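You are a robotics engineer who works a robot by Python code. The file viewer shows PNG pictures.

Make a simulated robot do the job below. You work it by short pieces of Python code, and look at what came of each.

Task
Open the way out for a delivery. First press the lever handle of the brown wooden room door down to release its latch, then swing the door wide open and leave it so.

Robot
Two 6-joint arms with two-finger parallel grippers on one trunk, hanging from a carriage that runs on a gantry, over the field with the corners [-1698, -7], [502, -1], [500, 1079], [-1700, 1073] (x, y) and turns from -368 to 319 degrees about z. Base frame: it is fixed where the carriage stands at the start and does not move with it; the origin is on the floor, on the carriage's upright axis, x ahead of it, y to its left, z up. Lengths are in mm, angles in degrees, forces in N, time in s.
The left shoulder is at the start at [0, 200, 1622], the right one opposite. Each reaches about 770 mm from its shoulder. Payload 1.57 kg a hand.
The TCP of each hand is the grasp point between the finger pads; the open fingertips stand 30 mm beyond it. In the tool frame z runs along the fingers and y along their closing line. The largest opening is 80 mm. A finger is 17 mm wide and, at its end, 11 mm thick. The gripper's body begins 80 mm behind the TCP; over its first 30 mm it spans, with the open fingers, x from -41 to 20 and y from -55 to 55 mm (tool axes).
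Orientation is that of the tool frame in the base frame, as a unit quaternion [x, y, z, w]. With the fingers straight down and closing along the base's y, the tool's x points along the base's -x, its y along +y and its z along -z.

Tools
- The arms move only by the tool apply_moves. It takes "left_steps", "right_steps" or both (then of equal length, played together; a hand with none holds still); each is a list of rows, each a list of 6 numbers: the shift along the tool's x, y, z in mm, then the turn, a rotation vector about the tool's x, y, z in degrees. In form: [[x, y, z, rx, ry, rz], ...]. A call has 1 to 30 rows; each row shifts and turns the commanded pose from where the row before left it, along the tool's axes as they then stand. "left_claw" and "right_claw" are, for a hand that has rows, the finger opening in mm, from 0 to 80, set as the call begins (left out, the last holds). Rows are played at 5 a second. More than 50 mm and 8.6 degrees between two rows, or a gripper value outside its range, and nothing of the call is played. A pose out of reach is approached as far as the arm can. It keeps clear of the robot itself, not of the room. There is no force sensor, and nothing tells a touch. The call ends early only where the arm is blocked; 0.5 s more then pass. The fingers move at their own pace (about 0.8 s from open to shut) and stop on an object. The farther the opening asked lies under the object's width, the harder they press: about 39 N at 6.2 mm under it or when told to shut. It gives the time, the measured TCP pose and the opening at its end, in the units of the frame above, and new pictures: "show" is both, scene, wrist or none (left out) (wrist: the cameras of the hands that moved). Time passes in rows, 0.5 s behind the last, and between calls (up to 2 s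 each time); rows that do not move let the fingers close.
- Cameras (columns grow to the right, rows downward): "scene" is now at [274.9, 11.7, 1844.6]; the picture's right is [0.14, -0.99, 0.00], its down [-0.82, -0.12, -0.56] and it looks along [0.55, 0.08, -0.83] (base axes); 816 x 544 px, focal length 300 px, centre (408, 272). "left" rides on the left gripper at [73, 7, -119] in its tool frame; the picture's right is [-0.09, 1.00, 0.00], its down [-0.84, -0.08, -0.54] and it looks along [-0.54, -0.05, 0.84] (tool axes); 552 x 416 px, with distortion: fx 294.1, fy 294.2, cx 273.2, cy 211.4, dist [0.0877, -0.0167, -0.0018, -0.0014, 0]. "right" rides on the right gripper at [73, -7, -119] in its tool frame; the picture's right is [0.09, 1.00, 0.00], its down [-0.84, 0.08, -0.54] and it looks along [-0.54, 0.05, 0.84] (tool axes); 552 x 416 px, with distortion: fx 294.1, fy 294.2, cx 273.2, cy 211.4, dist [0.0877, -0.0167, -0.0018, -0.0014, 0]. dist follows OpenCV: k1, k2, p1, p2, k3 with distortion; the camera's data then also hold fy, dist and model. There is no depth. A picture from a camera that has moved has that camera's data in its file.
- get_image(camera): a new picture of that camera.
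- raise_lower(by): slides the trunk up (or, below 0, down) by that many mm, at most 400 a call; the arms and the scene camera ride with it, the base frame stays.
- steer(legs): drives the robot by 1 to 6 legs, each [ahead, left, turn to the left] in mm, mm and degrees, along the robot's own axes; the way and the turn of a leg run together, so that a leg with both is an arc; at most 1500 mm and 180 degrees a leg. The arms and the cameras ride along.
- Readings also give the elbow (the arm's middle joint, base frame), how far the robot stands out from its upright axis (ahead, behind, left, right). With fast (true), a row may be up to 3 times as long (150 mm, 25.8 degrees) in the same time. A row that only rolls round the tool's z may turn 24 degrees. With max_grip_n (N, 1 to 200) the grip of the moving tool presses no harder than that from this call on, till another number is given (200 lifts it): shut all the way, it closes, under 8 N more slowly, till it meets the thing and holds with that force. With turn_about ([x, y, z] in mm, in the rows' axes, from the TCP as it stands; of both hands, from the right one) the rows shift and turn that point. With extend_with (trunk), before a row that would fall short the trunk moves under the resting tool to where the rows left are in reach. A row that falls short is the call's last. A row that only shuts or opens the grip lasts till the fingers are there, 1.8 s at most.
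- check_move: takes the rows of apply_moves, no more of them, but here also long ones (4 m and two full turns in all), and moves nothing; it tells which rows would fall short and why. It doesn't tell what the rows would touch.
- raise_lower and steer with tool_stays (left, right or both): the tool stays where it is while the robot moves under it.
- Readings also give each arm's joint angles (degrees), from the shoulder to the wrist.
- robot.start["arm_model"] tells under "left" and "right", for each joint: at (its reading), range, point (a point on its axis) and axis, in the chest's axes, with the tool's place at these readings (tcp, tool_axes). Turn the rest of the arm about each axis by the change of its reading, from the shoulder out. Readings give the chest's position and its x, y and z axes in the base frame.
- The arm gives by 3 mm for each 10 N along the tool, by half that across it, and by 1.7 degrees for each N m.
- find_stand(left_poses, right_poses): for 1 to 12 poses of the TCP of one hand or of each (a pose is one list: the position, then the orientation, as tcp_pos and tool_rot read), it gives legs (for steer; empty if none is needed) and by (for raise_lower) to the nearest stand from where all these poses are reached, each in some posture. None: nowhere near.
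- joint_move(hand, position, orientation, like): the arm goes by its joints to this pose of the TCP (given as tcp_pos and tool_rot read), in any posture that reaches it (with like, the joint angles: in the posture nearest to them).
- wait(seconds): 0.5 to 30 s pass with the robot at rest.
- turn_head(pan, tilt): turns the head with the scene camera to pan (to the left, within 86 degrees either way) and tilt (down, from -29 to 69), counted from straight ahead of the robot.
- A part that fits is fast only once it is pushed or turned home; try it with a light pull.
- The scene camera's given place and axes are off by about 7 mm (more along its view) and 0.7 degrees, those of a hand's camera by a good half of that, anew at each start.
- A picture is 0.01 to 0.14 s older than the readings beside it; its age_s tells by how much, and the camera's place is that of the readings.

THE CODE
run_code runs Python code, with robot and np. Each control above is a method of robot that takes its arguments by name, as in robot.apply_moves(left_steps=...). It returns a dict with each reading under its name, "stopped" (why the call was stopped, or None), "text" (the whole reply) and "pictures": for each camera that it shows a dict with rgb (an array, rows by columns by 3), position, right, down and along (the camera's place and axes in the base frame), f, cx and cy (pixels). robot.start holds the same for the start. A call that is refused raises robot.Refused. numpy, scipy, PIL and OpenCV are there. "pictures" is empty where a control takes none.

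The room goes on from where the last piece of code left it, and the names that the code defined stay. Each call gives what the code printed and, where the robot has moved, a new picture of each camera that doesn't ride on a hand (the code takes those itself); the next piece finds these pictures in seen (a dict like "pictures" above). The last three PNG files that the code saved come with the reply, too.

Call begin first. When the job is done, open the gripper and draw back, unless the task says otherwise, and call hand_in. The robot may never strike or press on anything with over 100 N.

Request:
begin()

```text
The code runs in /workdir/runs/start0.
clock: 0.0
left_tcp_pos: [229.8, 198.1, 1000.1]
left_tool_rot: [-0.001, 0.969, 0.0, 0.247]
left_grip_width: 79.9
left_joint angles: [-0.4, -21.0, 0.0, 85.9, -0.3, -36.2, 0.6]
left_elbow: [-78.4, 202.2, 1326.6]
right_tcp_pos: [349.5, -314.9, 999.9]
right_tool_rot: [0.0, 1.0, 0.001, -0.001]
right_grip_width: 80.0
right_joint angles: [18.6, 33.7, 0.0, 21.0, 0.0, -54.6, -18.6]
right_elbow: [181.8, -263.2, 1388.1]
trunk travel left (down, up): [-621.0, 15.0]
robot x, y, heading: [2.5, 2.2, 0.1]
stands out: [396.0, 137.0, 263.0, 372.0]
chest position: [1.0, 1.1, 1622.0]
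chest axes: [[1.0, 0.0, 0.0], [0.0, 1.0, 0.0], [0.0, 0.0, 1.0]]
head pan, tilt: [8.3, 55.9]
at 0 s; pictures: scene
```

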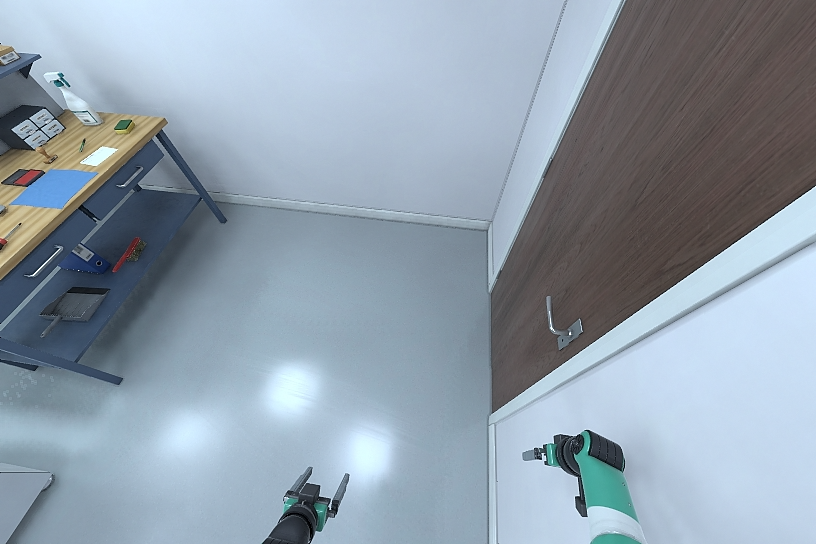

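```python
import json, pprint
from PIL import Image
s=robot.start
pprint.pprint({k:v for k,v in s.items() if k not in('pictures','text')})
for k,v in s['pictures'].items():
    print(k,{a:b for a,b in v.items() if a!='rgb'})
def save(p,name,scale=1):
    im=Image.fromarray(np.asarray(p['rgb']).astype(np.uint8))
    if scale!=1: im=im.resize((int(im.width*scale),int(im.height*scale)),Image.LANCZOS)
    im.save(name)
P={}
P['s0']=s['pictures']['scene']
r=robot.turn_head(pan=-40,tilt=35)
print(r['text'])
P['s1']=r['pictures']['scene']
save(P['s1'],'s1.png',2)
r=robot.turn_head(pan=-45,tilt=0)
P['s2']=r['pictures']['scene']
save(P['s2'],'s2.png',2)
```

```text
{'arm_model': {'left': {'at': [-0.43, -21.01, 0.0, 85.89, -0.28, -36.2, 0.61],
                        'axis': [[0.0, 0.0, 1.0],
                                 [-0.0074, -1.0, 0.0],
                                 [0.0, 0.0, 0.0],
                                 [-0.0074, -1.0, 0.0],
                                 [-0.9054, 0.0067, 0.4246],
                                 [-0.0095, -0.9999, -0.0044],
                                 [-0.4799, 0.0007, 0.8773]],
                        'point': [[0.0, 199.6, 95.2],
                                  [0.0, 199.6, 0.0],
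                                  [-32.6, 199.8, -84.8],
                                  [-77.4, 200.1, -294.7],
                                  [-23.5, 199.7, -356.9],
                                  [121.3, 198.7, -424.8],
                                  [154.9, 198.6, -486.2]],
                        'range': [[-107.0, 107.0],
                                  [-66.0, 124.0],
                                  [0.0, 0.0],
                                  [2.0, 147.0],
                                  [-164.0, 164.0],
                                  [-55.0, 115.0],
                                  [-172.0, 172.0]],
                        'slides': [False,
                                   False,
                                   False,
                                   False,
                                   False,
                                   False,
                                   False],
                        'tcp': [229.2, 198.5, -622.2],
                        'tool_axes': [[-0.8773, -0.0001, -0.4799],
                                      [0.0002, 1.0, -0.0006],
                                      [0.4799, -0.0007, -0.8773]]},
               'right': {'at': [18.63, 33.66, 0.0, 20.99, 0.0, -54.64, -18.64],
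                         'axis': [[0.0, 0.0, -1.0],
                                  [-0.3195, -0.9476, 0.0],
                                  [0.0, 0.0, 0.0],
                                  [-0.3195, -0.9476, 0.0],
                                  [0.7728, -0.2605, -0.5787],
                                  [-0.3194, -0.9476, 0.0],
                                  [0.0, 0.0, -1.0]],
                         'point': [[0.0, -199.6, 95.2],
                                   [0.0, -199.6, 0.0],
                                   [47.7, -215.7, -75.6],
                                   [185.4, -262.1, -233.6],
                                   [225.3, -275.5, -304.4],
                                   [348.8, -317.2, -396.9],
                                   [348.8, -317.2, -466.9]],
                         'range': [[-107.0, 107.0],
                                   [-66.0, 124.0],
                                   [0.0, 0.0],
                                   [2.0, 147.0],
                                   [-164.0, 164.0],
                                   [-55.0, 115.0],
                                   [-172.0, 172.0]],
                         'slides': [False,
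                                    False,
                                    False,
                                    False,
                                    False,
                                    False,
                                    False],
                         'tcp': [348.8, -317.2, -621.9],
                         'tool_axes': [[-1.0, -0.0001, 0.0],
                                       [-0.0001, 1.0, 0.0],
                                       [0.0, 0.0, -1.0]]}},
 'chest axes': [[1.0, 0.0, 0.0], [0.0, 1.0, 0.0], [0.0, 0.0, 1.0]],
 'chest position': [1.0, 1.1, 1622.0],
 'clock': 0.0,
 'head pan, tilt': [8.3, 55.9],
 'left_elbow': [-78.4, 202.2, 1326.6],
 'left_grip_width': 79.9,
 'left_joint angles': [-0.4, -21.0, 0.0, 85.9, -0.3, -36.2, 0.6],
 'left_tcp_pos': [229.8, 198.1, 1000.1],
 'left_tool_rot': [-0.001, 0.969, 0.0, 0.247],
 'right_elbow': [181.8, -263.2, 1388.1],
 'right_grip_width': 80.0,
 'right_joint angles': [18.6, 33.7, 0.0, 21.0, 0.0, -54.6, -18.6],
 'right_tcp_pos': [349.5, -314.9, 999.9],
 'right_tool_rot': [0.0, 1.0, 0.001, -0.001],
 'robot x, y, heading': [2.5, 2.2, 0.1],
 'stands out': [396.0, 137.0, 263.0, 372.0],
 'stopped': None,
 'trunk travel left (down, up)': [-621.0, 15.0]}
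scene {'position': array([ 274.9,   11.7, 1844.6]), 'right': array([ 0.144 , -0.9896,  0.    ]), 'down': array([-0.8199, -0.1193, -0.56  ]), 'along': array([ 0.5541,  0.0806, -0.8285]), 'f': 300.1, 'cx': 408.0, 'cy': 272.0, 'age_s': 0.024}
right {'position': array([ 275.2, -323.7, 1118. ]), 'right': array([-9.050e-02,  9.959e-01,  3.000e-04]), 'down': array([0.8373, 0.0759, 0.5415]), 'along': array([ 0.5393,  0.0492, -0.8407]), 'f': 294.1, 'cx': 273.2, 'cy': 211.4, 'fy': 294.2, 'dist': array([ 0.0877, -0.0167, -0.0018, -0.0014,  0.    ]), 'model': 'radial', 'age_s': 0.048}
left {'position': array([ 108. ,  205.7, 1068.6]), 'right': array([0.0814, 0.9957, 0.0442]), 'down': array([ 0.4743, -0.0777,  0.8769]), 'along': array([ 0.8767, -0.0504, -0.4785]), 'f': 294.1, 'cx': 273.2, 'cy': 211.4, 'fy': 294.2, 'dist': array([ 0.0877, -0.0167, -0.0018, -0.0014,  0.    ]), 'model': 'radial', 'age_s': 0.041}
clock: 1.6
left_tcp_pos: [229.8, 198.1, 1000.1]
left_tool_rot: [-0.001, 0.969, 0.0, 0.247]
left_grip_width: 79.9
left_joint angles: [-0.4, -21.0, 0.0, 85.9, -0.3, -36.2, 0.6]
left_elbow: [-78.4, 202.2, 1326.6]
right_tcp_pos: [349.5, -314.9, 999.9]
right_tool_rot: [0.0, 1.0, 0.001, -0.001]
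right_grip_width: 80.0
right_joint angles: [18.6, 33.7, 0.0, 21.0, 0.0, -54.6, -18.6]
right_elbow: [181.8, -263.2, 1388.1]
trunk travel left (down, up): [-621.0, 15.0]
robot x, y, heading: [2.5, 2.2, 0.1]
stands out: [396.0, 137.0, 263.0, 372.0]
chest position: [1.0, 1.1, 1622.0]
chest axes: [[1.0, 0.0, 0.0], [0.0, 1.0, 0.0], [0.0, 0.0, 1.0]]
head pan, tilt: [-40.1, 34.9]
at 3 s; pictures: scene, s1.png, s2.png
```

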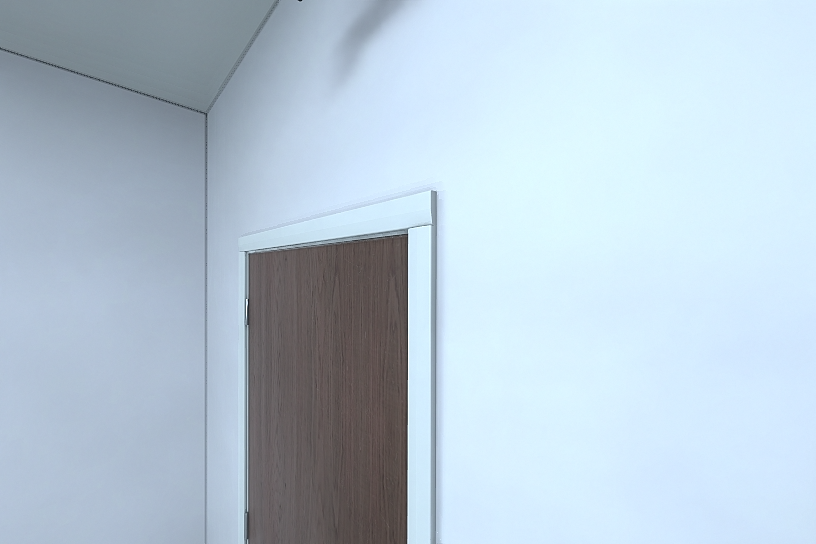

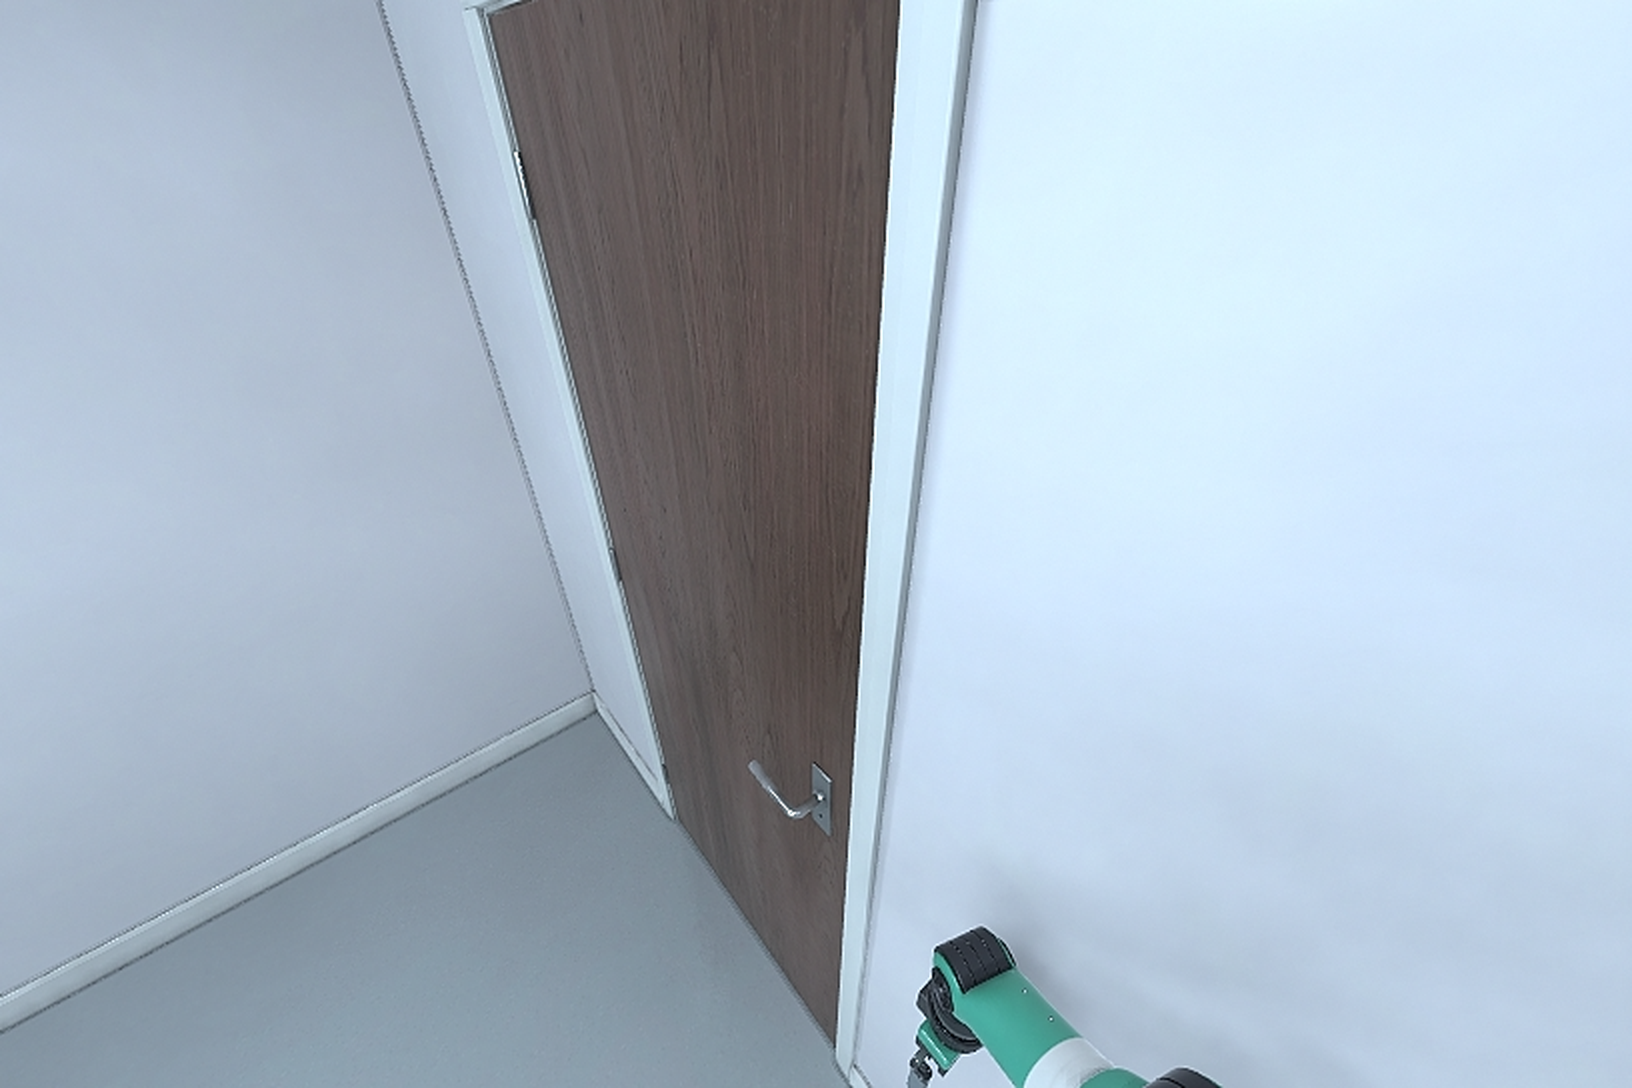

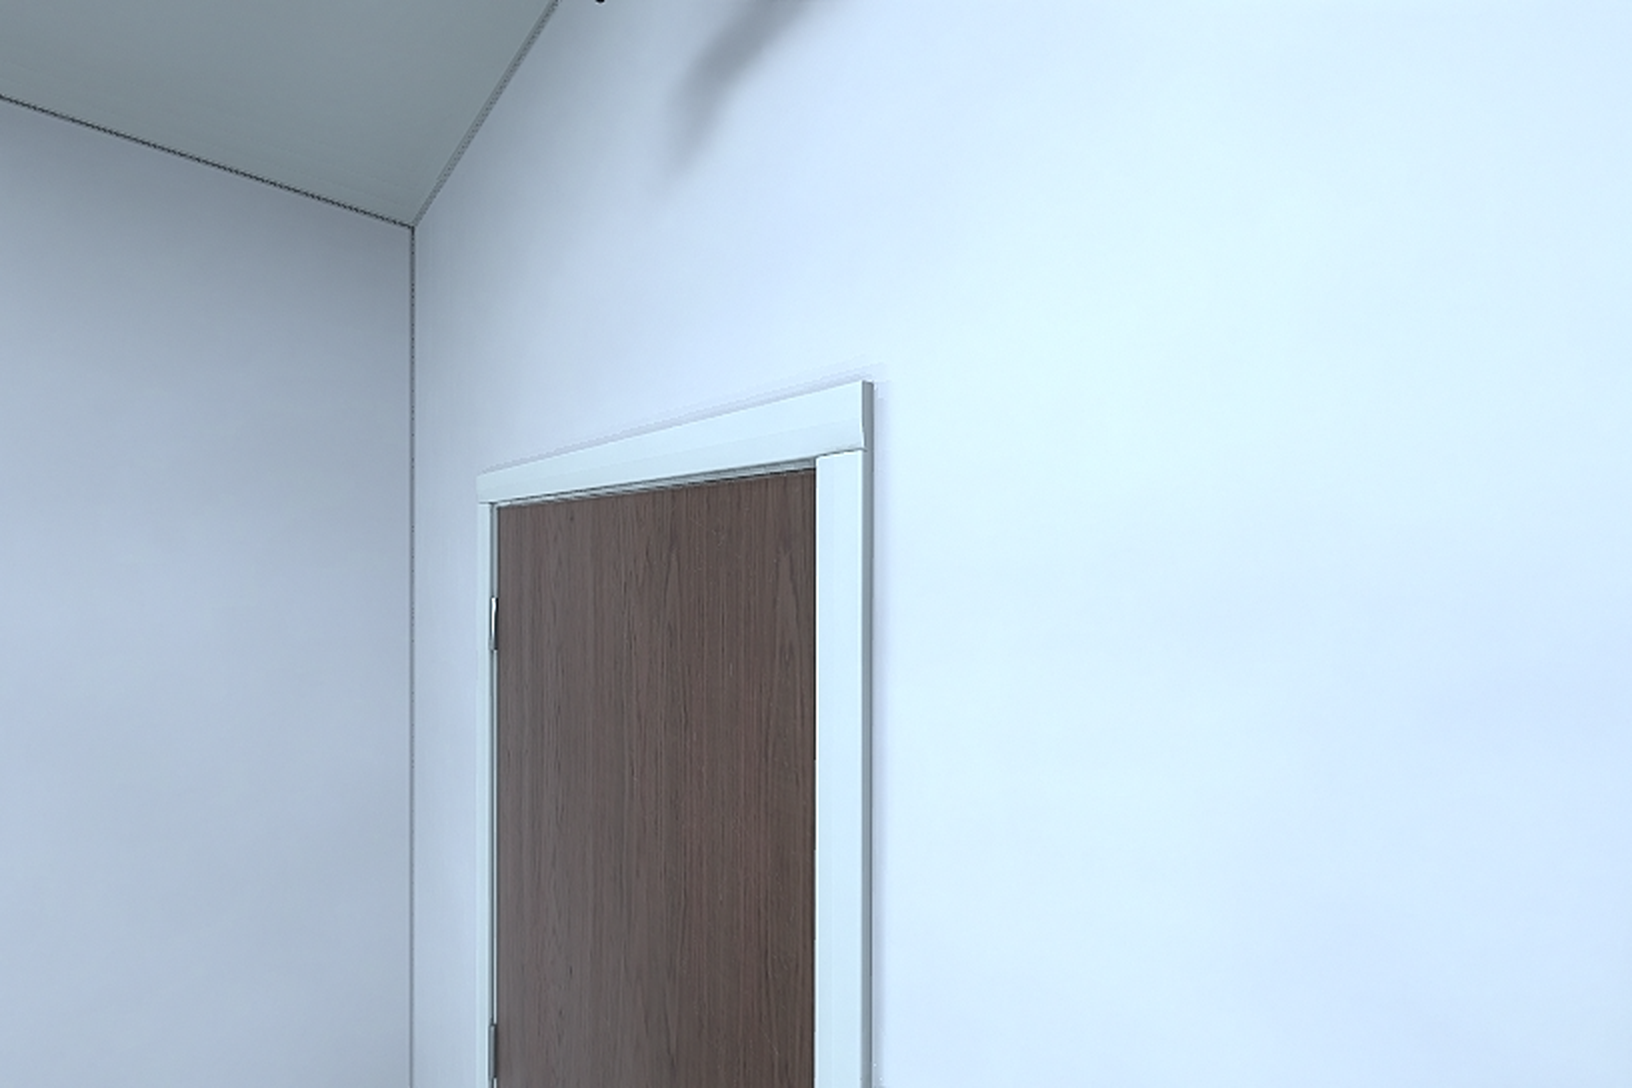

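```python
import cv2
def ray(p,u,v):
    if 'dist' in p:
        K=np.array([[p['f'],0,p['cx']],[0,p['fy'],p['cy']],[0,0,1]])
        x,y=cv2.undistortPoints(np.array([[[u,v]]],float),K,np.array(p['dist']))[0,0]
    else:
        x=(u-p['cx'])/p['f']; y=(v-p['cy'])/p['f']
    d=np.array(p['along'])+x*np.array(p['right'])+y*np.array(p['down'])
    return np.array(p['position'],float),d/np.linalg.norm(d)
def onplane(p,u,v,n,c):
    o,d=ray(p,u,v); n=np.array(n,float)
    return o+d*(c-o@n)/(d@n)
def floor(p,u,v,z=0): return onplane(p,u,v,[0,0,1],z)
def proj(p,X):
    d=np.array(X,float)-p['position']
    c=np.array([d@p['right'],d@p['down'],d@p['along']])
    if 'dist' in p:
        K=np.array([[p['f'],0,p['cx']],[0,p['fy'],p['cy']],[0,0,1]])
        return cv2.projectPoints(c.reshape(1,1,3),np.zeros(3),np.zeros(3),K,np.array(p['dist']))[0][0,0]
    return np.array([p['cx']+p['f']*c[0]/c[2],p['cy']+p['f']*c[1]/c[2]])
def tri(obs):
    A=np.zeros((3,3));b=np.zeros(3)
    rs=[ray(*o) for o in obs]
    for o,d in rs:
        M=np.eye(3)-np.outer(d,d);A+=M;b+=M@o
    X=np.linalg.solve(A,b)
    return X,[round(float(np.linalg.norm(np.cross(X-o,d))),1) for o,d in rs]
def crop(p,box,scale,name):
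    im=Image.fromarray(np.asarray(p['rgb']).astype(np.uint8)).crop(box)
    im.resize((im.width*scale,im.height*scale),Image.BICUBIC).save(name)
np.set_printoptions(precision=1,suppress=True)
for k in P: print(k,P[k]['position'])
p=P['s0']
for n,(u,v) in dict(doorfar=(491,293),doornear=(491,414),corner=(487,231),farwall=(228,202),leg=(224,221),leg2=(119,383),cart=(50,485),wallnear=(489,540)).items(): print(n,floor(p,u,v))
p=P['s1']
for n,(u,v) in dict(doorfar=(338,410),doornear=(417,523),corner=(298,355)).items(): print(n,floor(p,u,v))
print(onplane(P['s0'],572,333,[0,1,0],-450),onplane(P['s1'],411,398,[0,1,0],-450))
crop(P['s0'],(470,260,630,440),6,'c0.png')
```

```text
s0 [ 274.9   11.7 1844.6]
s1 [ 272.5  -60.2 1876.2]
s2 [ 269.3  -68.6 1937. ]
doorfar [1415.5 -416.6    0. ]
doornear [ 622.4 -409.3    0. ]
corner [2001.8 -389.6    0. ]
farwall [2016.7 1867.2    0. ]
leg [1797.1 1791.6    0. ]
leg2 [ 474.7 1774.1    0. ]
cart [ -25.4 1781.8   -0. ]
wallnear [  81.6 -395.2    0. ]
doorfar [1410.6 -415.2    0. ]
doornear [ 632.7 -421.6    0. ]
corner [2014.4 -401.1    0. ]
[ 719.1 -450.   946.5] [ 720.1 -450.   937.2]
at 3 s; pictures: c0.png
```

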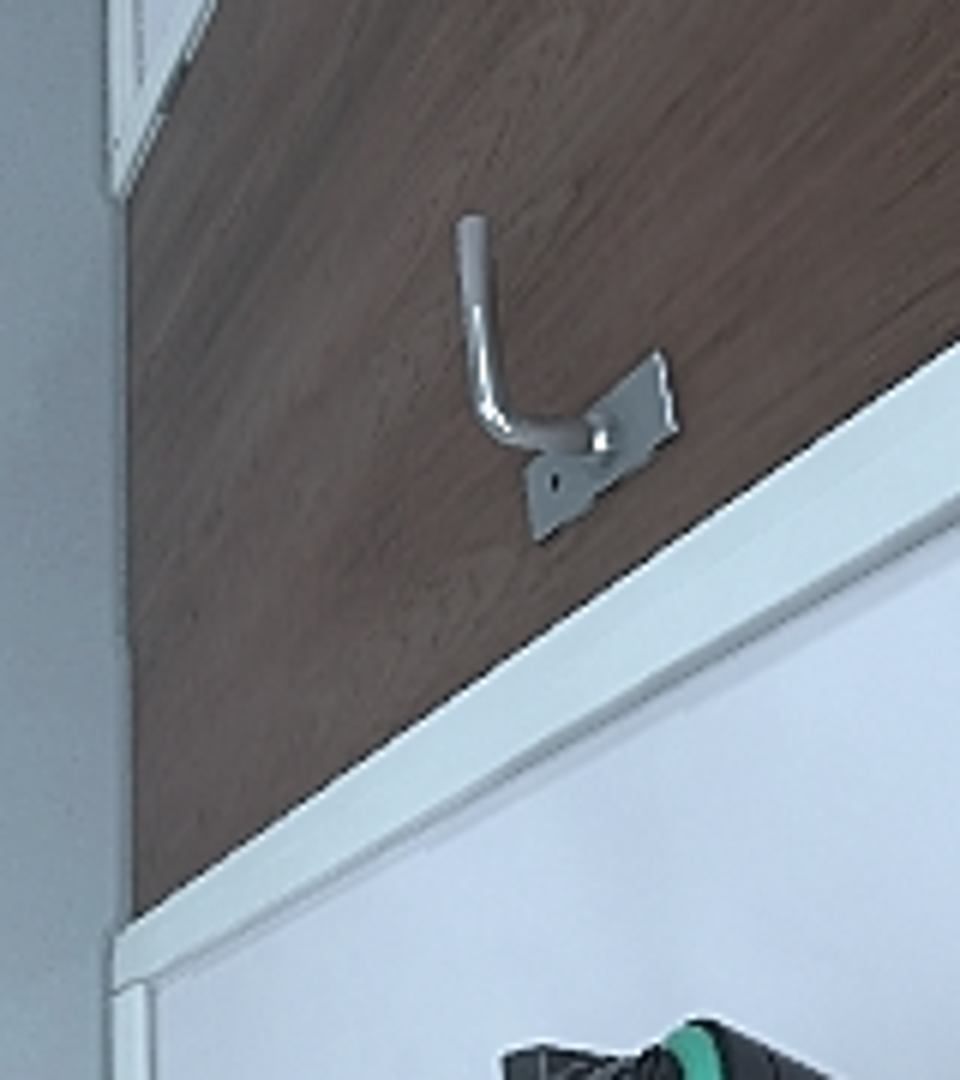

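```python
r=robot.turn_head(pan=80,tilt=40)
P['s3']=r['pictures']['scene']; save(P['s3'],'s3.png')
r=robot.turn_head(pan=-35,tilt=35)
r=robot.steer(legs=[[0,500,0]])
print(r['text'])
P['s4']=r['pictures']['scene']; save(P['s4'],'s4.png',2)
```

```text
clock: 10.8
left_tcp_pos: [229.7, 703.8, 1000.6]
left_tool_rot: [0.0, 0.969, -0.001, 0.247]
left_grip_width: 79.9
left_joint angles: [-0.4, -21.0, 0.0, 85.9, -0.3, -36.2, 0.6]
left_elbow: [-76.8, 704.6, 1329.4]
right_tcp_pos: [349.9, 186.3, 1000.5]
right_tool_rot: [0.0, 1.0, 0.001, -0.001]
right_grip_width: 80.0
right_joint angles: [18.6, 33.7, 0.0, 21.0, 0.0, -54.6, -18.6]
right_elbow: [184.2, 238.9, 1389.8]
trunk travel left (down, up): [-621.0, 15.0]
robot x, y, heading: [-0.9, 502.9, 0.1]
stands out: [396.0, 137.0, 263.0, 372.0]
chest position: [0.3, 502.7, 1622.7]
chest axes: [[1.0, 0.0, 0.0], [0.0, 1.0, 0.0], [0.0, 0.0, 1.0]]
head pan, tilt: [-35.1, 34.9]
at 11 s; pictures: scene, s3.png, s4.png
```

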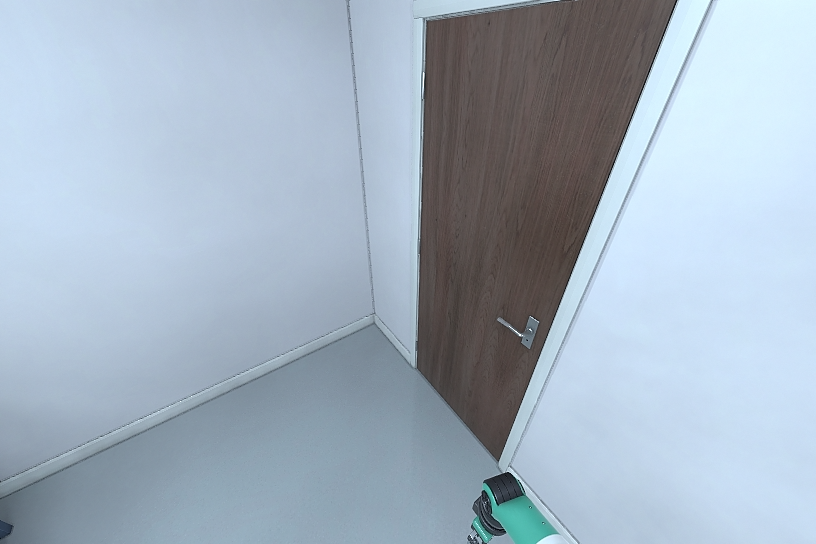

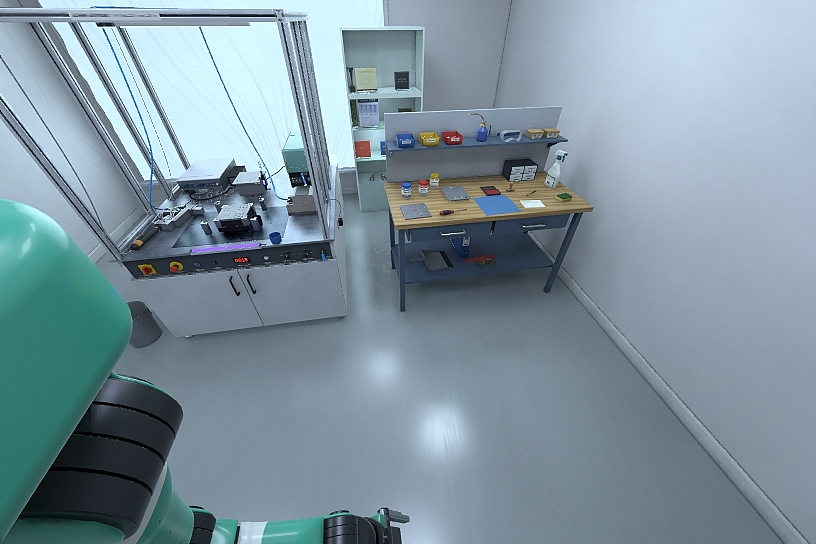

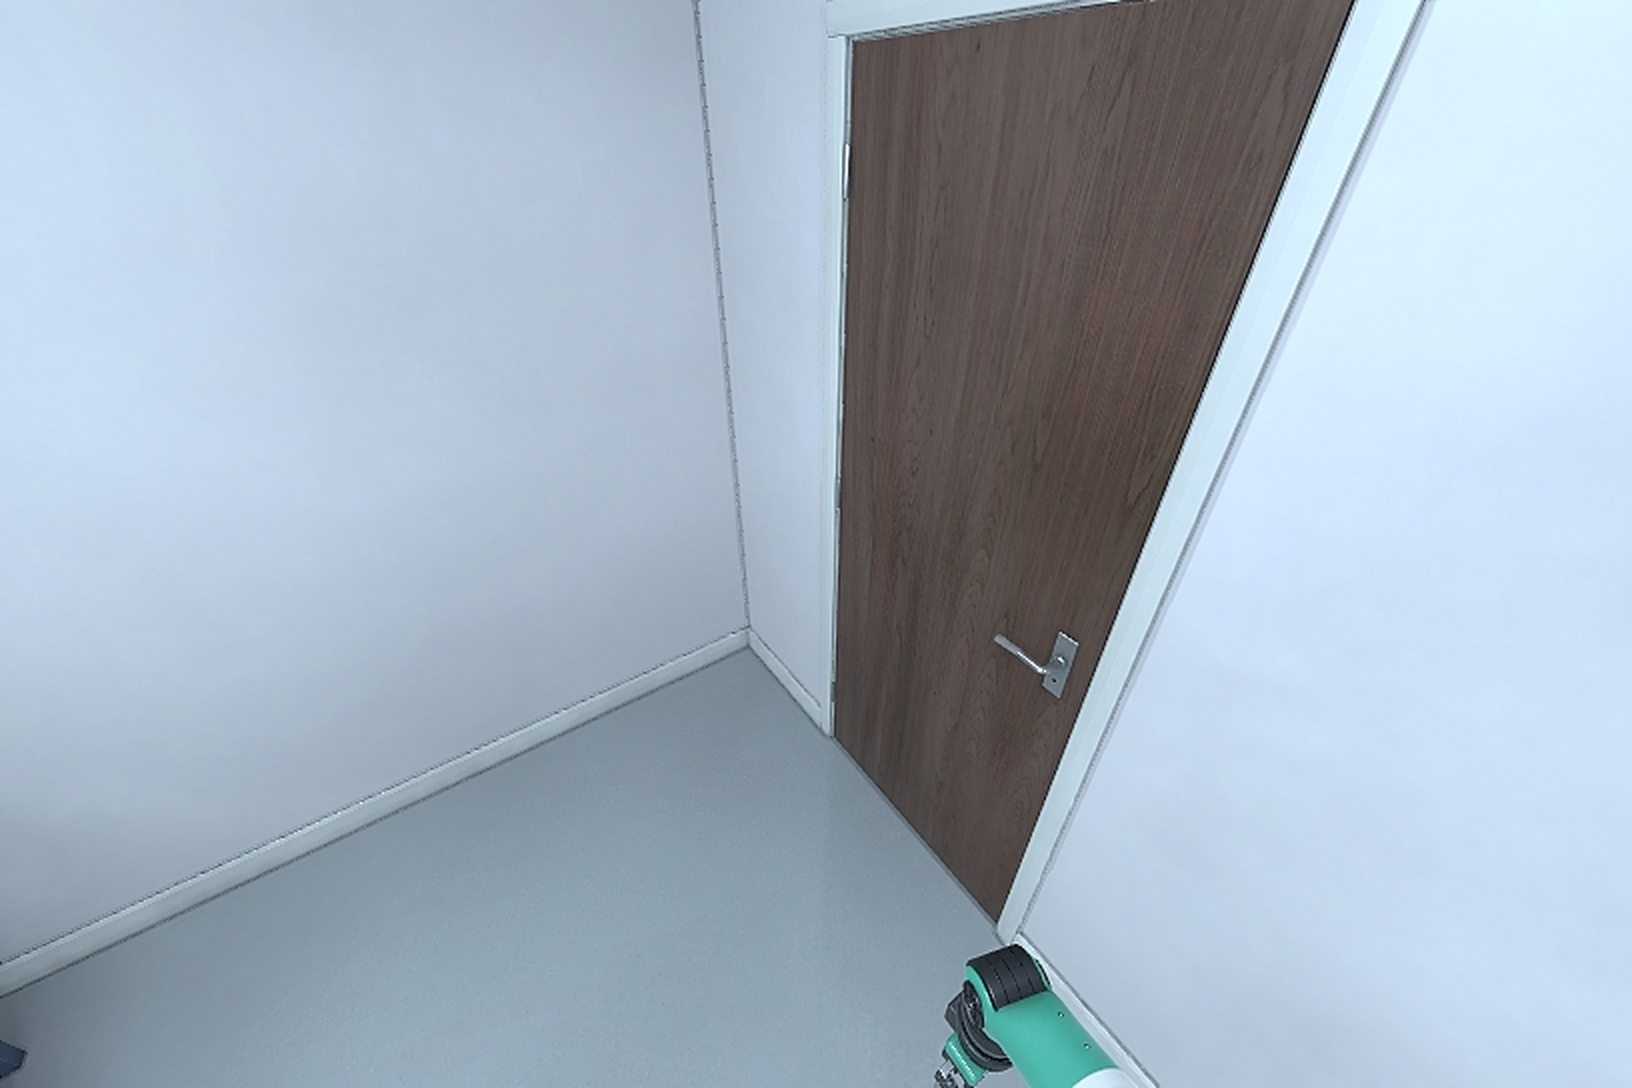

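```python
r=robot.steer(legs=[[480,50,0]])
P['s5']=r['pictures']['scene']
r=robot.steer(legs=[[0,0,-90]])
r=robot.turn_head(pan=35,tilt=35)
print(r['text'])
P['s6']=r['pictures']['scene']; save(P['s6'],'s6.png',2)
r=robot.raise_lower(by=-400)
r=robot.turn_head(pan=35,tilt=20)
print(r['text'])
P['s7']=r['pictures']['scene']; save(P['s7'],'s7.png',2)
```

```text
clock: 19.6
left_tcp_pos: [688.1, 332.3, 999.2]
left_tool_rot: [0.674, 0.696, -0.173, 0.178]
left_grip_width: 79.9
left_joint angles: [-0.4, -21.0, 0.0, 85.9, -0.3, -36.2, 0.6]
left_elbow: [679.3, 640.1, 1328.9]
right_tcp_pos: [176.9, 198.3, 998.6]
right_tool_rot: [0.697, 0.718, 0.0, 0.0]
right_grip_width: 80.0
right_joint angles: [18.6, 33.7, 0.0, 21.0, 0.0, -54.6, -18.6]
right_elbow: [224.2, 363.6, 1388.6]
trunk travel left (down, up): [-621.0, 15.0]
robot x, y, heading: [484.4, 554.9, -88.2]
stands out: [396.0, 137.0, 263.0, 372.0]
chest position: [483.0, 555.3, 1621.3]
chest axes: [[0.0306, -0.9995, 0.0], [0.9995, 0.0306, 0.0], [0.0, 0.0, 1.0]]
head pan, tilt: [35.0, 34.9]
clock: 25.9
left_tcp_pos: [688.2, 331.8, 600.0]
left_tool_rot: [0.674, 0.696, -0.173, 0.178]
left_grip_width: 79.9
left_joint angles: [-0.2, -21.1, 0.0, 86.1, -0.1, -36.4, 0.3]
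left_elbow: [680.4, 642.3, 928.4]
right_tcp_pos: [176.5, 197.1, 599.4]
right_tool_rot: [0.697, 0.718, 0.0, 0.0]
right_grip_width: 80.0
right_joint angles: [18.6, 33.8, 0.0, 20.9, 0.0, -54.6, -18.6]
right_elbow: [223.9, 361.1, 993.4]
trunk travel left (down, up): [-221.0, 415.0]
robot x, y, heading: [484.4, 554.9, -88.2]
stands out: [396.0, 137.0, 263.0, 372.0]
chest position: [483.4, 554.8, 1221.6]
chest axes: [[0.0306, -0.9995, 0.0], [0.9995, 0.0306, 0.0], [0.0, 0.0, 1.0]]
head pan, tilt: [35.0, 20.0]
at 26 s; pictures: scene, s6.png, s7.png
```

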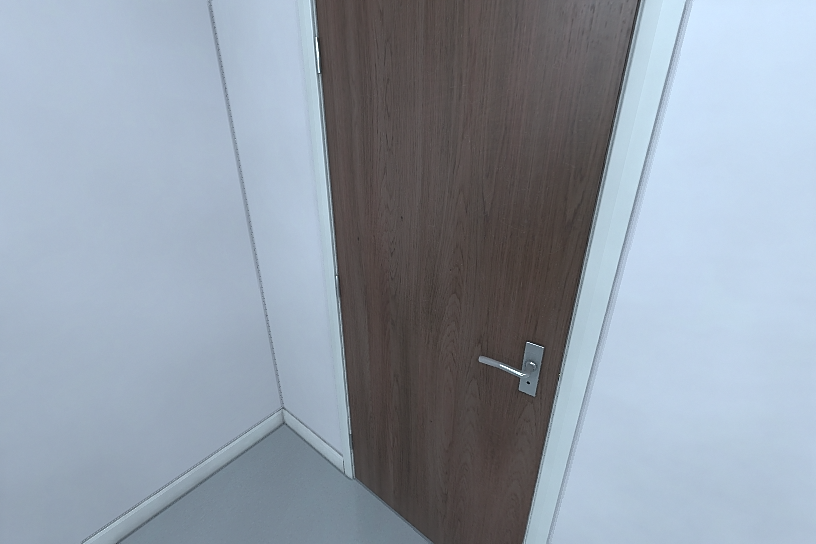

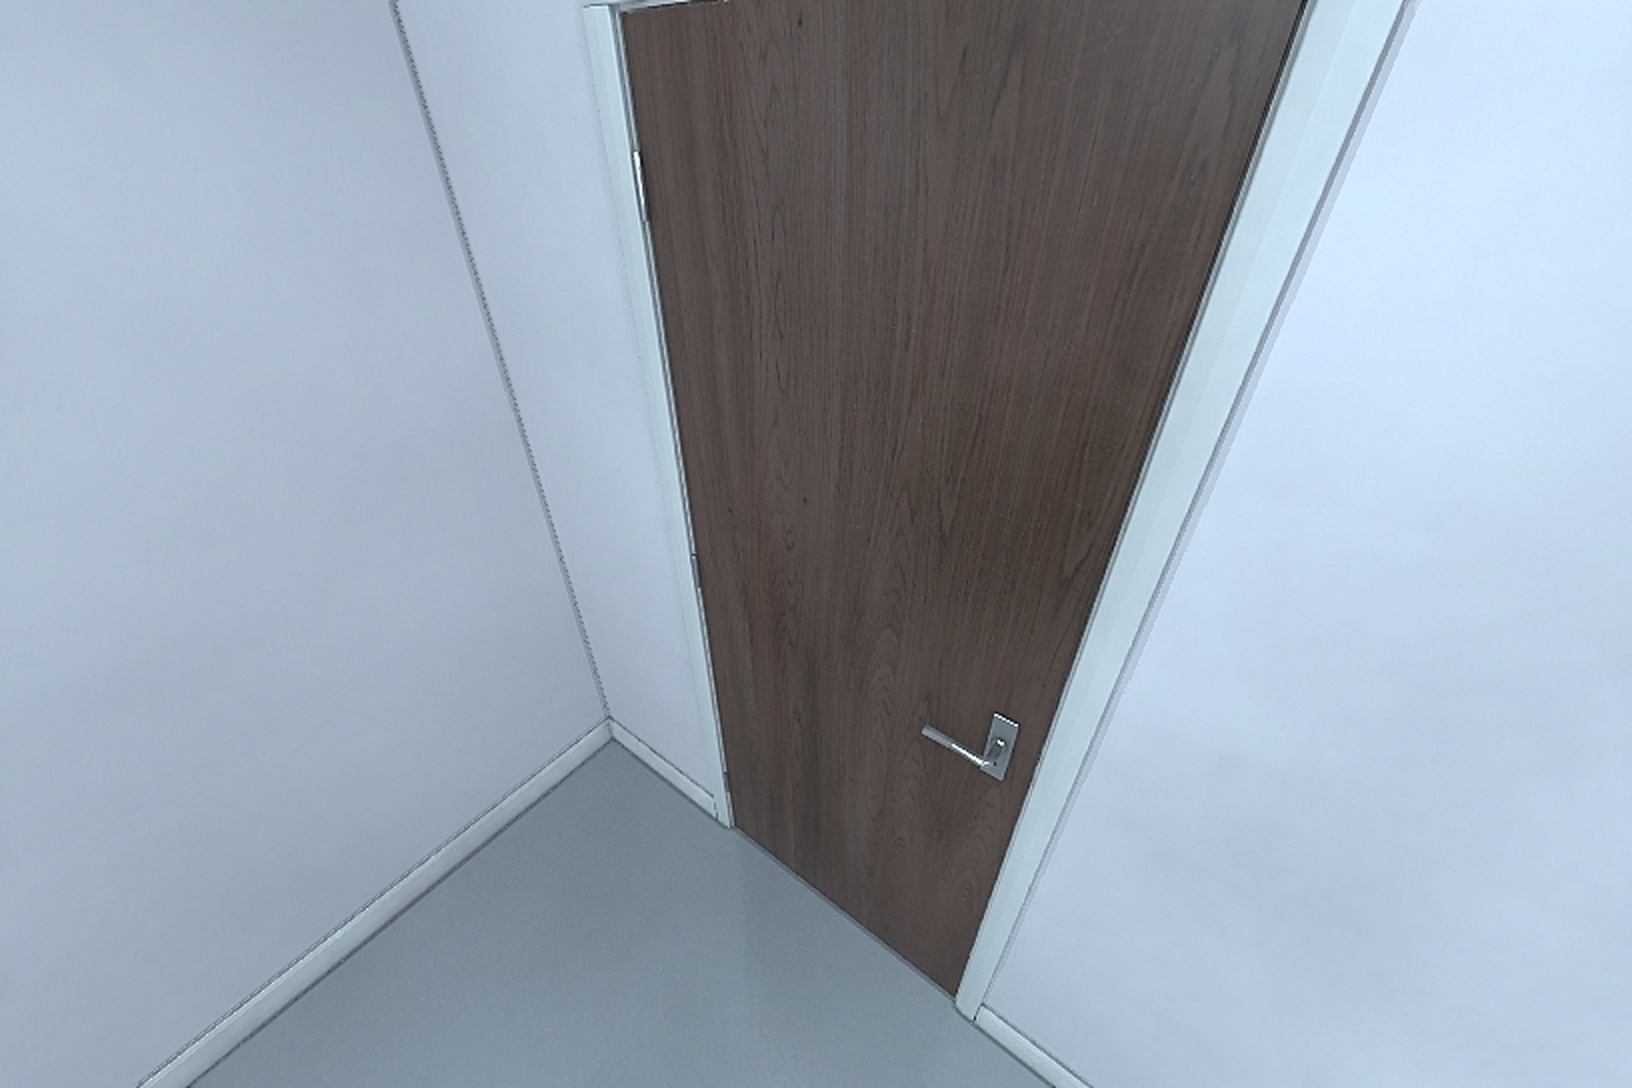

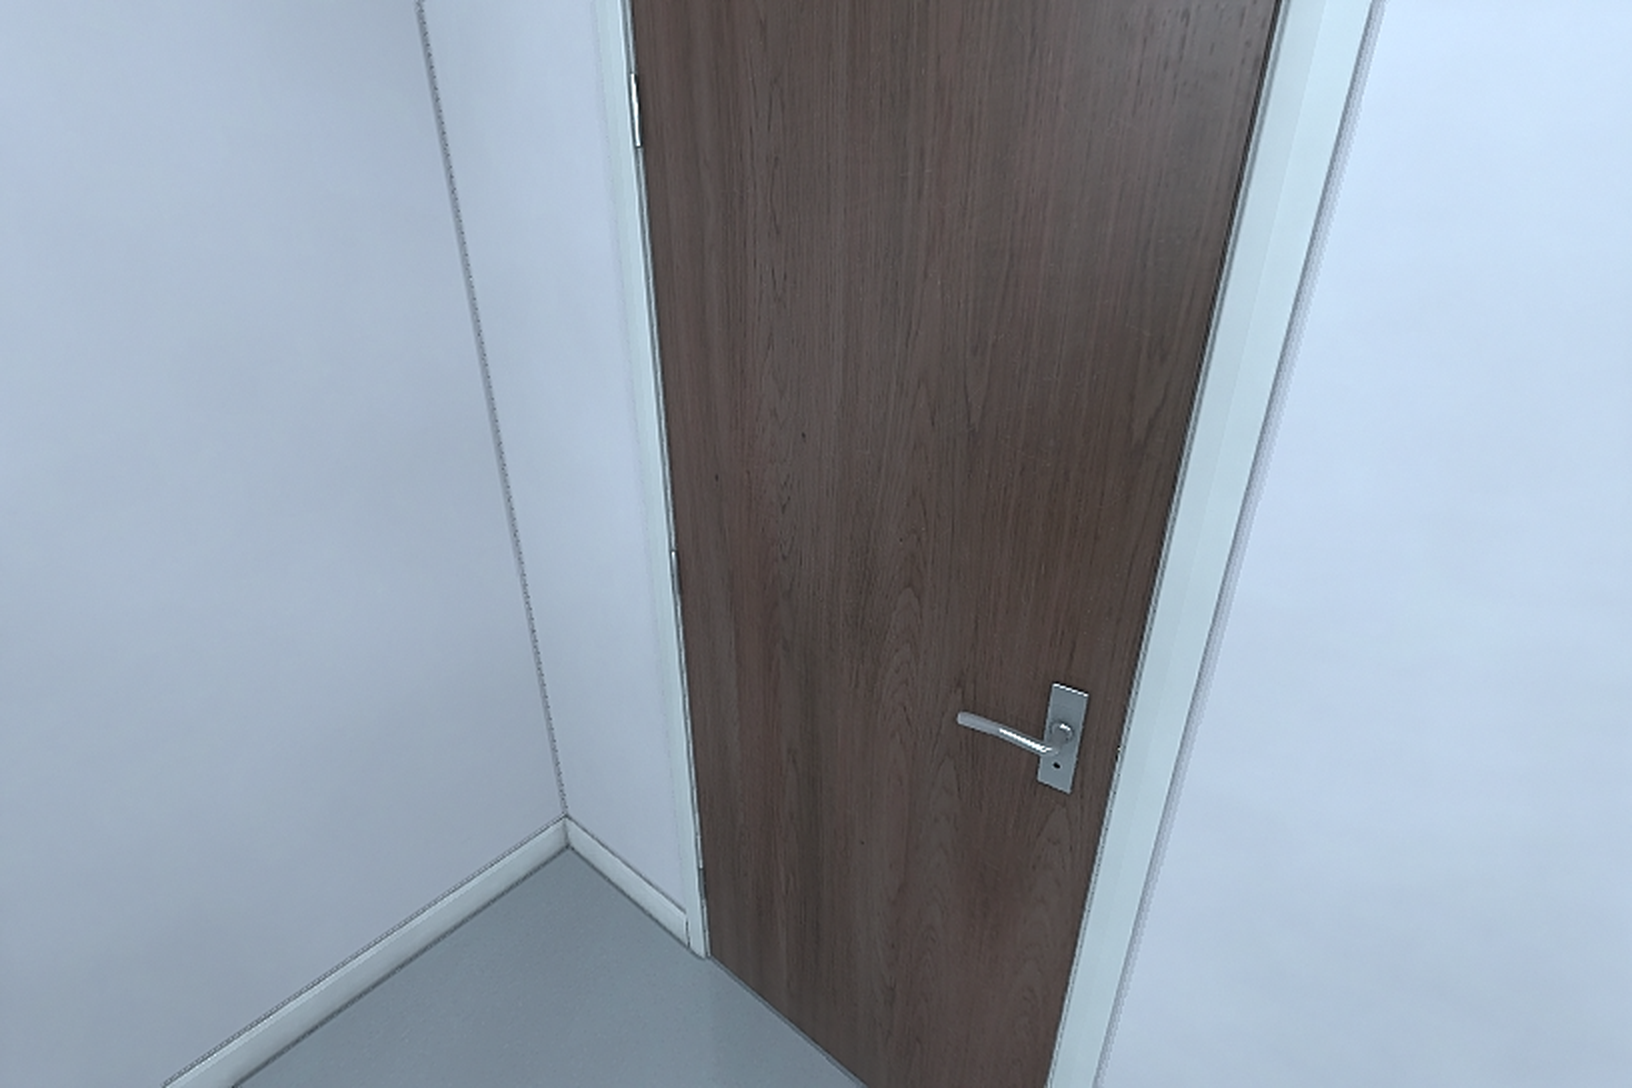

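```python
def o2(k,u,v): return (P[k],u/2-0.25,v/2-0.25)
def oc(u,v): return (P['s0'],470+u/6-0.42,260+v/6-0.42)
pts=dict(
 tip=[oc(471,218),o2('s1',752,764),o2('s4',997,638),o2('s6',924,730),o2('s7',959,717)],
 plateTL=[oc(657,350),o2('s1',814,763),o2('s4',1060,631),o2('s6',996,713),o2('s7',1054,683)],
 plateTR=[oc(676,430),o2('s1',830,780),o2('s4',1077,641),o2('s6',1018,723),o2('s7',1088,693)],
 plateBR=[oc(537,541),o2('s1',829,836),o2('s4',1058,698),o2('s6',1001,780),o2('s7',1069,793)],
 key=[oc(556,483),o2('s1',821,816),o2('s4',1054,681),o2('s6',995,764),o2('s7',1057,765)],
 hingeTop=[o2('s1',517,152),o2('s2',495,598),o2('s4',847,144),o2('s6',636,152),o2('s7',633,74)],
 hingeTopB=[o2('s1',533,219),o2('s2',495,649),o2('s4',846,198),o2('s6',647,221),o2('s7',639,147)],
 hingeMidT=[o2('s1',611,549),o2('s2',494,1023),o2('s4',838,508),o2('s6',693,555),o2('s7',674,550)],
 doorTL=[o2('s1',490,13),o2('s2',498,507),o2('s4',853,42),o2('s6',623,14)],
 corner=[o2('s1',597,710),o2('s4',749,647),o2('s6',612,740),o2('s7',568,848)],
)
for k,v in pts.items(): print(k,*tri(v))
from scipy.spatial.transform import Rotation as Ro
from scipy.optimize import least_squares
AM=s['arm_model']
def fk(hand,q,full=False):
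    m=AM[hand]; R=np.eye(3); t=np.zeros(3); pts=[]
    for i in range(7):
        a=np.array(m['axis'][i]); p=np.array(m['point'][i])
        pts.append(R@p+t)
        if np.linalg.norm(a)<.5: continue
        Ri=Ro.from_rotvec(a/np.linalg.norm(a)*np.radians(q[i]-m['at'][i])).as_matrix()
        t=t+R@(p-Ri@p); R=R@Ri
    T=R@np.array(m['tcp'])+t; A=R@np.array(m['tool_axes']).T
    return (T,A,pts) if full else (T,A)
print(fk('left',r['left_joint angles']))
print(Ro.from_quat(s['left_tool_rot']).as_matrix().round(3).tolist())
crop(P['s7'],(460,320,580,420),8,'c0.png')
```

```text
tip [ 793.8 -358.7 1027. ] [4.7, 3.6, 1.1, 1.2, 1.3]
plateTL [ 696.7 -408.4 1090.9] [5.6, 3.4, 1.2, 2.8, 1.9]
plateTR [ 658.8 -408.5 1092.7] [5.3, 2.2, 3.0, 3.6, 3.1]
plateBR [ 659.4 -408.9  940.5] [3.8, 2.6, 1.2, 2.7, 1.9]
key [ 677.  -406.6  975.9] [4.1, 3.3, 1.3, 1.8, 0.5]
hingeTop [1395.1 -410.3 1844.8] [2.2, 1.3, 1.7, 1.3, 0.8]
hingeTopB [1395.3 -410.8 1754.5] [1.6, 3.3, 0.9, 2.3, 0.5]
hingeMidT [1392.4 -405.8 1092. ] [14.8, 19.2, 63.9, 15.5, 15.0]
doorTL [1390.3 -415.7 2000.4] [3.0, 3.8, 2.4, 3.3]
corner [2009.1 -402.    -4.2] [7.7, 2.6, 3.2, 3.0]
(array([ 228.7,  199. , -621.8]), array([[-0.9, -0. ,  0.5],
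       [-0. ,  1. , -0. ],
       [-0.5, -0. , -0.9]]))
[[-0.878, -0.002, 0.479], [-0.002, 1.0, 0.0], [-0.479, -0.0, -0.878]]
at 26 s; pictures: c0.png
```

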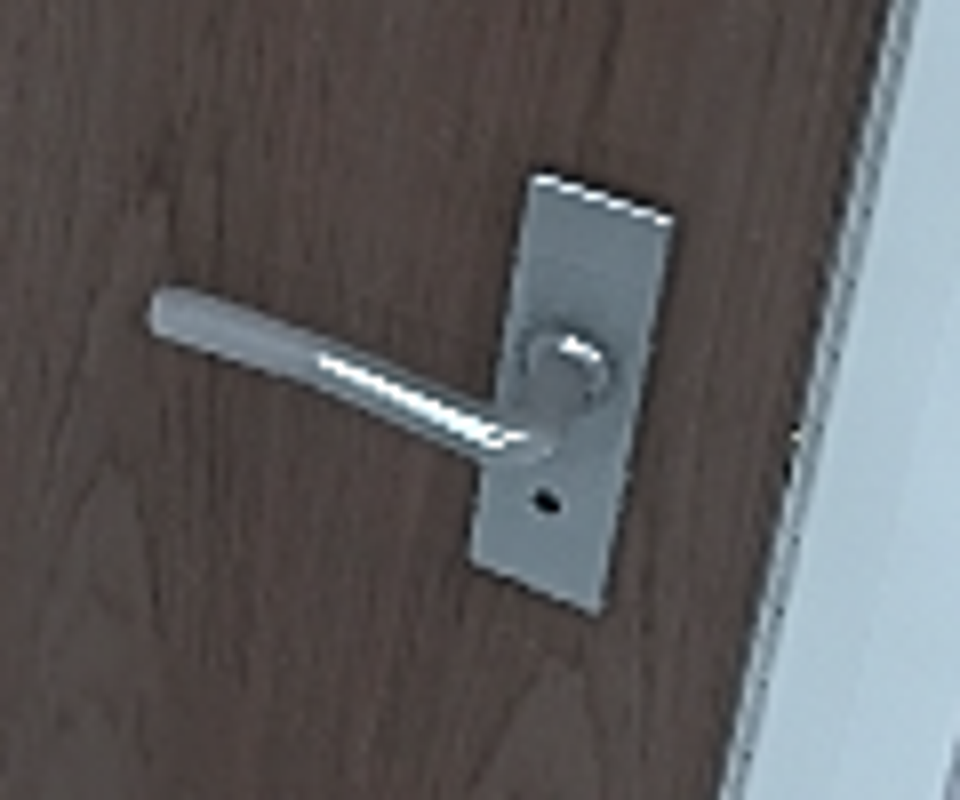

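```python
def Rz(a): return Ro.from_euler('z',a,degrees=True).as_matrix()
def Ry(a): return Ro.from_euler('y',a,degrees=True).as_matrix()
def Rx(a): return Ro.from_euler('x',a,degrees=True).as_matrix()
IDX=[0,1,3,4,5,6]
def ik(hand,T,A,q0):
    rg=np.array(AM[hand]['range'])[IDX]
    def full(x):
        q=np.zeros(7);q[IDX]=x;return q
    def f(x):
        t,a=fk(hand,full(x))
        return np.r_[t-T,200*Ro.from_matrix(a@A.T).as_rotvec()]
    x0=np.clip(np.array(q0,float)[IDX],rg[:,0]+.1,rg[:,1]-.1)
    so=least_squares(f,x0,bounds=(rg[:,0],rg[:,1]),max_nfev=40,xtol=1e-5,ftol=1e-5)
    return full(so.x),np.linalg.norm(so.fun)
def ikw(hand,T,A,stand,q0):
    x,y,z,h=stand
    return ik(hand,Rz(-h)@(T-np.array([x,y,z])),Rz(-h)@A,q0)
H=np.array([1395,-410,0.]); S=np.array([678,-408,1027.]); G=np.array([760,-358,1027.])
def frame(z,x):
    z=np.array(z,float);z/=np.linalg.norm(z);x=np.array(x,float);x=x-z*(x@z);x/=np.linalg.norm(x)
    return np.c_[x,np.cross(z,x),z]
def pose(phi,th,A0,G0):
    T=S+Ry(phi)@(G0-S); A=Ry(phi)@A0
    return H+Rz(-th)@(T-H), Rz(-th)@A
for sx in (1,-1):
  A0=frame([0,-1,0],[sx,0,0])
  for stand in [(490,250,1330,-90),(490,300,1250,-90),(490,200,1400,-90),(490,350,1150,-90)]:
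    print(sx,stand)
    q=[0,20,0,60,0,20,90*sx]
    for phi,th,b in [(0,0,150),(0,0,0),(45,0,0),(45,8,0),(0,8,0),(0,20,0),(0,30,0),(0,40,0),(0,40,60)]:
        T,A=pose(phi,th,A0,G); T=T-A[:,2]*b
        q,e=ikw('left',T,A,stand,q); print('   ',phi,th,b,q[IDX],round(e,1))
```

```text
1 (490, 250, 1330, -90)
    0 0 150 [  16.8   -5.2  103.7 -116.    18.8   27.3] 0.0
    0 0 0 [ 10.4  24.4  63.8 -80.1  10.6 -10.1] 0.0
    45 0 0 [  6.9  29.2  40.6 -19.3  21.4 -27. ] 0.0
    45 8 0 [ 17.3   8.9  72.8 -73.   26.5  26.2] 0.0
    0 8 0 [  21.2    9.2   86.6 -100.3   29.7   11.8] 0.0
    0 20 0 [ 48.1   0.4  97.5 -93.2  68.3   8.6] 0.0
    0 30 0 [ 70.8   7.7  88.6 -88.8 100.7   6.4] 0.0
    0 40 0 [ 83.6  19.7  71.3 -89.4 115.    1.2] 36.9
    0 40 60 [ 90.2  23.6  65.1 -90.9 115.   -1.6] 64.6
1 (490, 300, 1250, -90)
    0 0 150 [  14.     6.2  110.1 -150.7   29.6   64. ] 0.0
    0 0 0 [   9.2   35.    64.4 -135.4   13.2   46.1] 0.0
    45 0 0 [  6.1  35.9  48.8 -49.2   8.1   3.9] 0.0
    45 8 0 [  14.9   16.6   81.5 -108.3   24.2   65. ] 0.0
    0 8 0 [  18.3   19.8   90.7 -125.2   32.9   40. ] 0.0
    0 20 0 [  41.2    9.3  106.  -103.2   64.2   28.4] 0.0
    0 30 0 [ 62.6  13.3 100.4 -89.   92.4  23.7] 0.0
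    0 40 0 [ 77.2  27.   78.7 -82.2 115.   17.4] 4.7
    0 40 60 [ 84.2  28.1  76.3 -81.2 115.   16.8] 32.7
1 (490, 200, 1400, -90)
    0 0 150 [ 21.  -12.1  93.1 -67.8  22.8 -23.9] 0.0
    0 0 0 [ 11.9  17.4  57.4 -38.9  19.2 -52.7] 0.0
    45 0 0 [  7.9  31.8  14.4 -11.4  43.7 -36.8] 3.3
    45 8 0 [ 21.5  29.5   2.  -33.5  68.1 -28.2] 24.8
    0 8 0 [ 27.2  33.7   2.  -40.8  72.8 -67.5] 53.5
    0 20 0 [ 57.   32.2   2.  -78.9  96.1 -56.5] 62.6
    0 30 0 [  78.2   37.5    2.  -104.   110.1  -51.9] 41.7
    0 40 0 [  91.1   45.7    2.  -120.4  115.   -50.4] 19.8
    0 40 60 [  97.9   49.     2.  -124.9  115.   -50.4] 38.8
1 (490, 350, 1150, -90)
    0 0 150 [  11.9   23.2  111.6 -163.3   46.1   78.3] 0.0
    0 0 0 [   8.3   50.4   58.4 -155.7   20.5   67. ] 0.0
    45 0 0 [   5.5   48.1   49.1 -142.6    9.1   98. ] 0.0
    45 8 0 [  13.1   29.1   85.4 -137.2   31.9   96.8] 0.0
    0 8 0 [  16.2   35.    89.6 -141.7   41.3   59.3] 0.0
    0 20 0 [  35.8   24.4  109.5 -115.3   66.1   49.4] 0.0
    0 30 0 [ 55.4  25.8 107.  -93.1  86.6  42.9] 0.0
    0 40 0 [ 70.6  36.3  87.1 -78.3 107.1  35.1] 0.0
    0 40 60 [ 77.9  40.9  78.  -75.7 114.2  31.9] 0.0
-1 (490, 250, 1330, -90)
    0 0 150 [  16.8   -5.2  103.7 -116.    18.8 -152.8] 0.0
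    0 0 0 [  10.3   23.8   66.3  -98.    10.2 -172. ] 4.9
    45 0 0 [   8.3   25.2   53.5  -53.8   12.5 -172. ] 17.2
    45 8 0 [  17.3    8.9   72.8  -73.    26.5 -153.9] 0.0
    0 8 0 [  21.2    9.2   86.6 -100.3   29.7 -168.2] 0.0
    0 20 0 [  48.1    0.5   97.5  -93.2   68.3 -171.4] 0.0
    0 30 0 [  70.8    7.6   89.8  -89.1  100.6 -172. ] 3.6
    0 40 0 [  83.9   18.3   76.8  -88.6  115.  -172. ] 39.8
    0 40 60 [  90.7   21.    73.3  -88.9  115.  -172. ] 67.7
-1 (490, 300, 1250, -90)
    0 0 150 [  14.     6.2  110.1 -150.7   29.6 -116. ] 0.0
    0 0 0 [   9.3   35.1   64.4 -135.3   13.2 -134. ] 0.0
    45 0 0 [   6.2   35.7   49.4  -53.3    7.8 -172. ] 0.9
    45 8 0 [  14.9   16.6   81.4 -108.3   24.2 -115.1] 0.0
    0 8 0 [  18.4   19.8   90.6 -125.1   32.9 -140. ] 0.0
    0 20 0 [  41.2    9.4  106.  -103.2   64.2 -151.6] 0.0
    0 30 0 [  62.6   13.4  100.3  -89.    92.4 -156.3] 0.0
    0 40 0 [  77.2   27.    78.6  -82.2  115.  -162.6] 4.7
    0 40 60 [  84.2   28.1   76.2  -81.3  115.  -163.2] 32.6
-1 (490, 200, 1400, -90)
    0 0 150 [  19.9  -13.2  100.8  -98.4   19.3 -172. ] 19.6
    0 0 0 [  11.1   14.    71.3  -98.5   10.3 -172. ] 24.5
    45 0 0 [  11.    17.3   54.2  -54.8   17.7 -172. ] 34.7
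    45 8 0 [  21.4    4.5   62.9  -59.    35.9 -172. ] 8.2
    0 8 0 [  24.     0.6   88.   -98.4   31.3 -172. ] 22.6
    0 20 0 [  56.1   -5.4   96.6  -96.8   75.7 -172. ] 32.4
    0 30 0 [  79.7    3.6   88.2  -95.2  108.2 -172. ] 42.8
    0 40 0 [  90.7   12.7   77.7  -95.9  115.  -172. ] 85.5
    0 40 60 [  97.4   16.8   72.8  -96.9  115.  -172. ] 110.2
-1 (490, 350, 1150, -90)
    0 0 150 [  12.    23.2  111.6 -163.3   46.1 -101.8] 0.0
    0 0 0 [   8.3   50.4   58.4 -155.6   20.5 -113. ] 0.0
    45 0 0 [   5.5   48.1   49.1 -142.4    9.   -82.2] 0.0
    45 8 0 [  13.1   29.1   85.4 -137.1   31.9  -83.2] 0.0
    0 8 0 [  16.2   35.    89.6 -141.6   41.3 -120.7] 0.0
    0 20 0 [  35.8   24.4  109.5 -115.2   66.1 -130.7] 0.0
    0 30 0 [  55.4   25.8  107.   -93.1   86.6 -137.1] 0.0
    0 40 0 [  70.6   36.3   87.1  -78.3  107.1 -144.9] 0.0
    0 40 60 [  77.9   40.9   77.9  -75.7  114.2 -148.1] 0.0
at 26 s; pictures: none, as the robot has not moved
```

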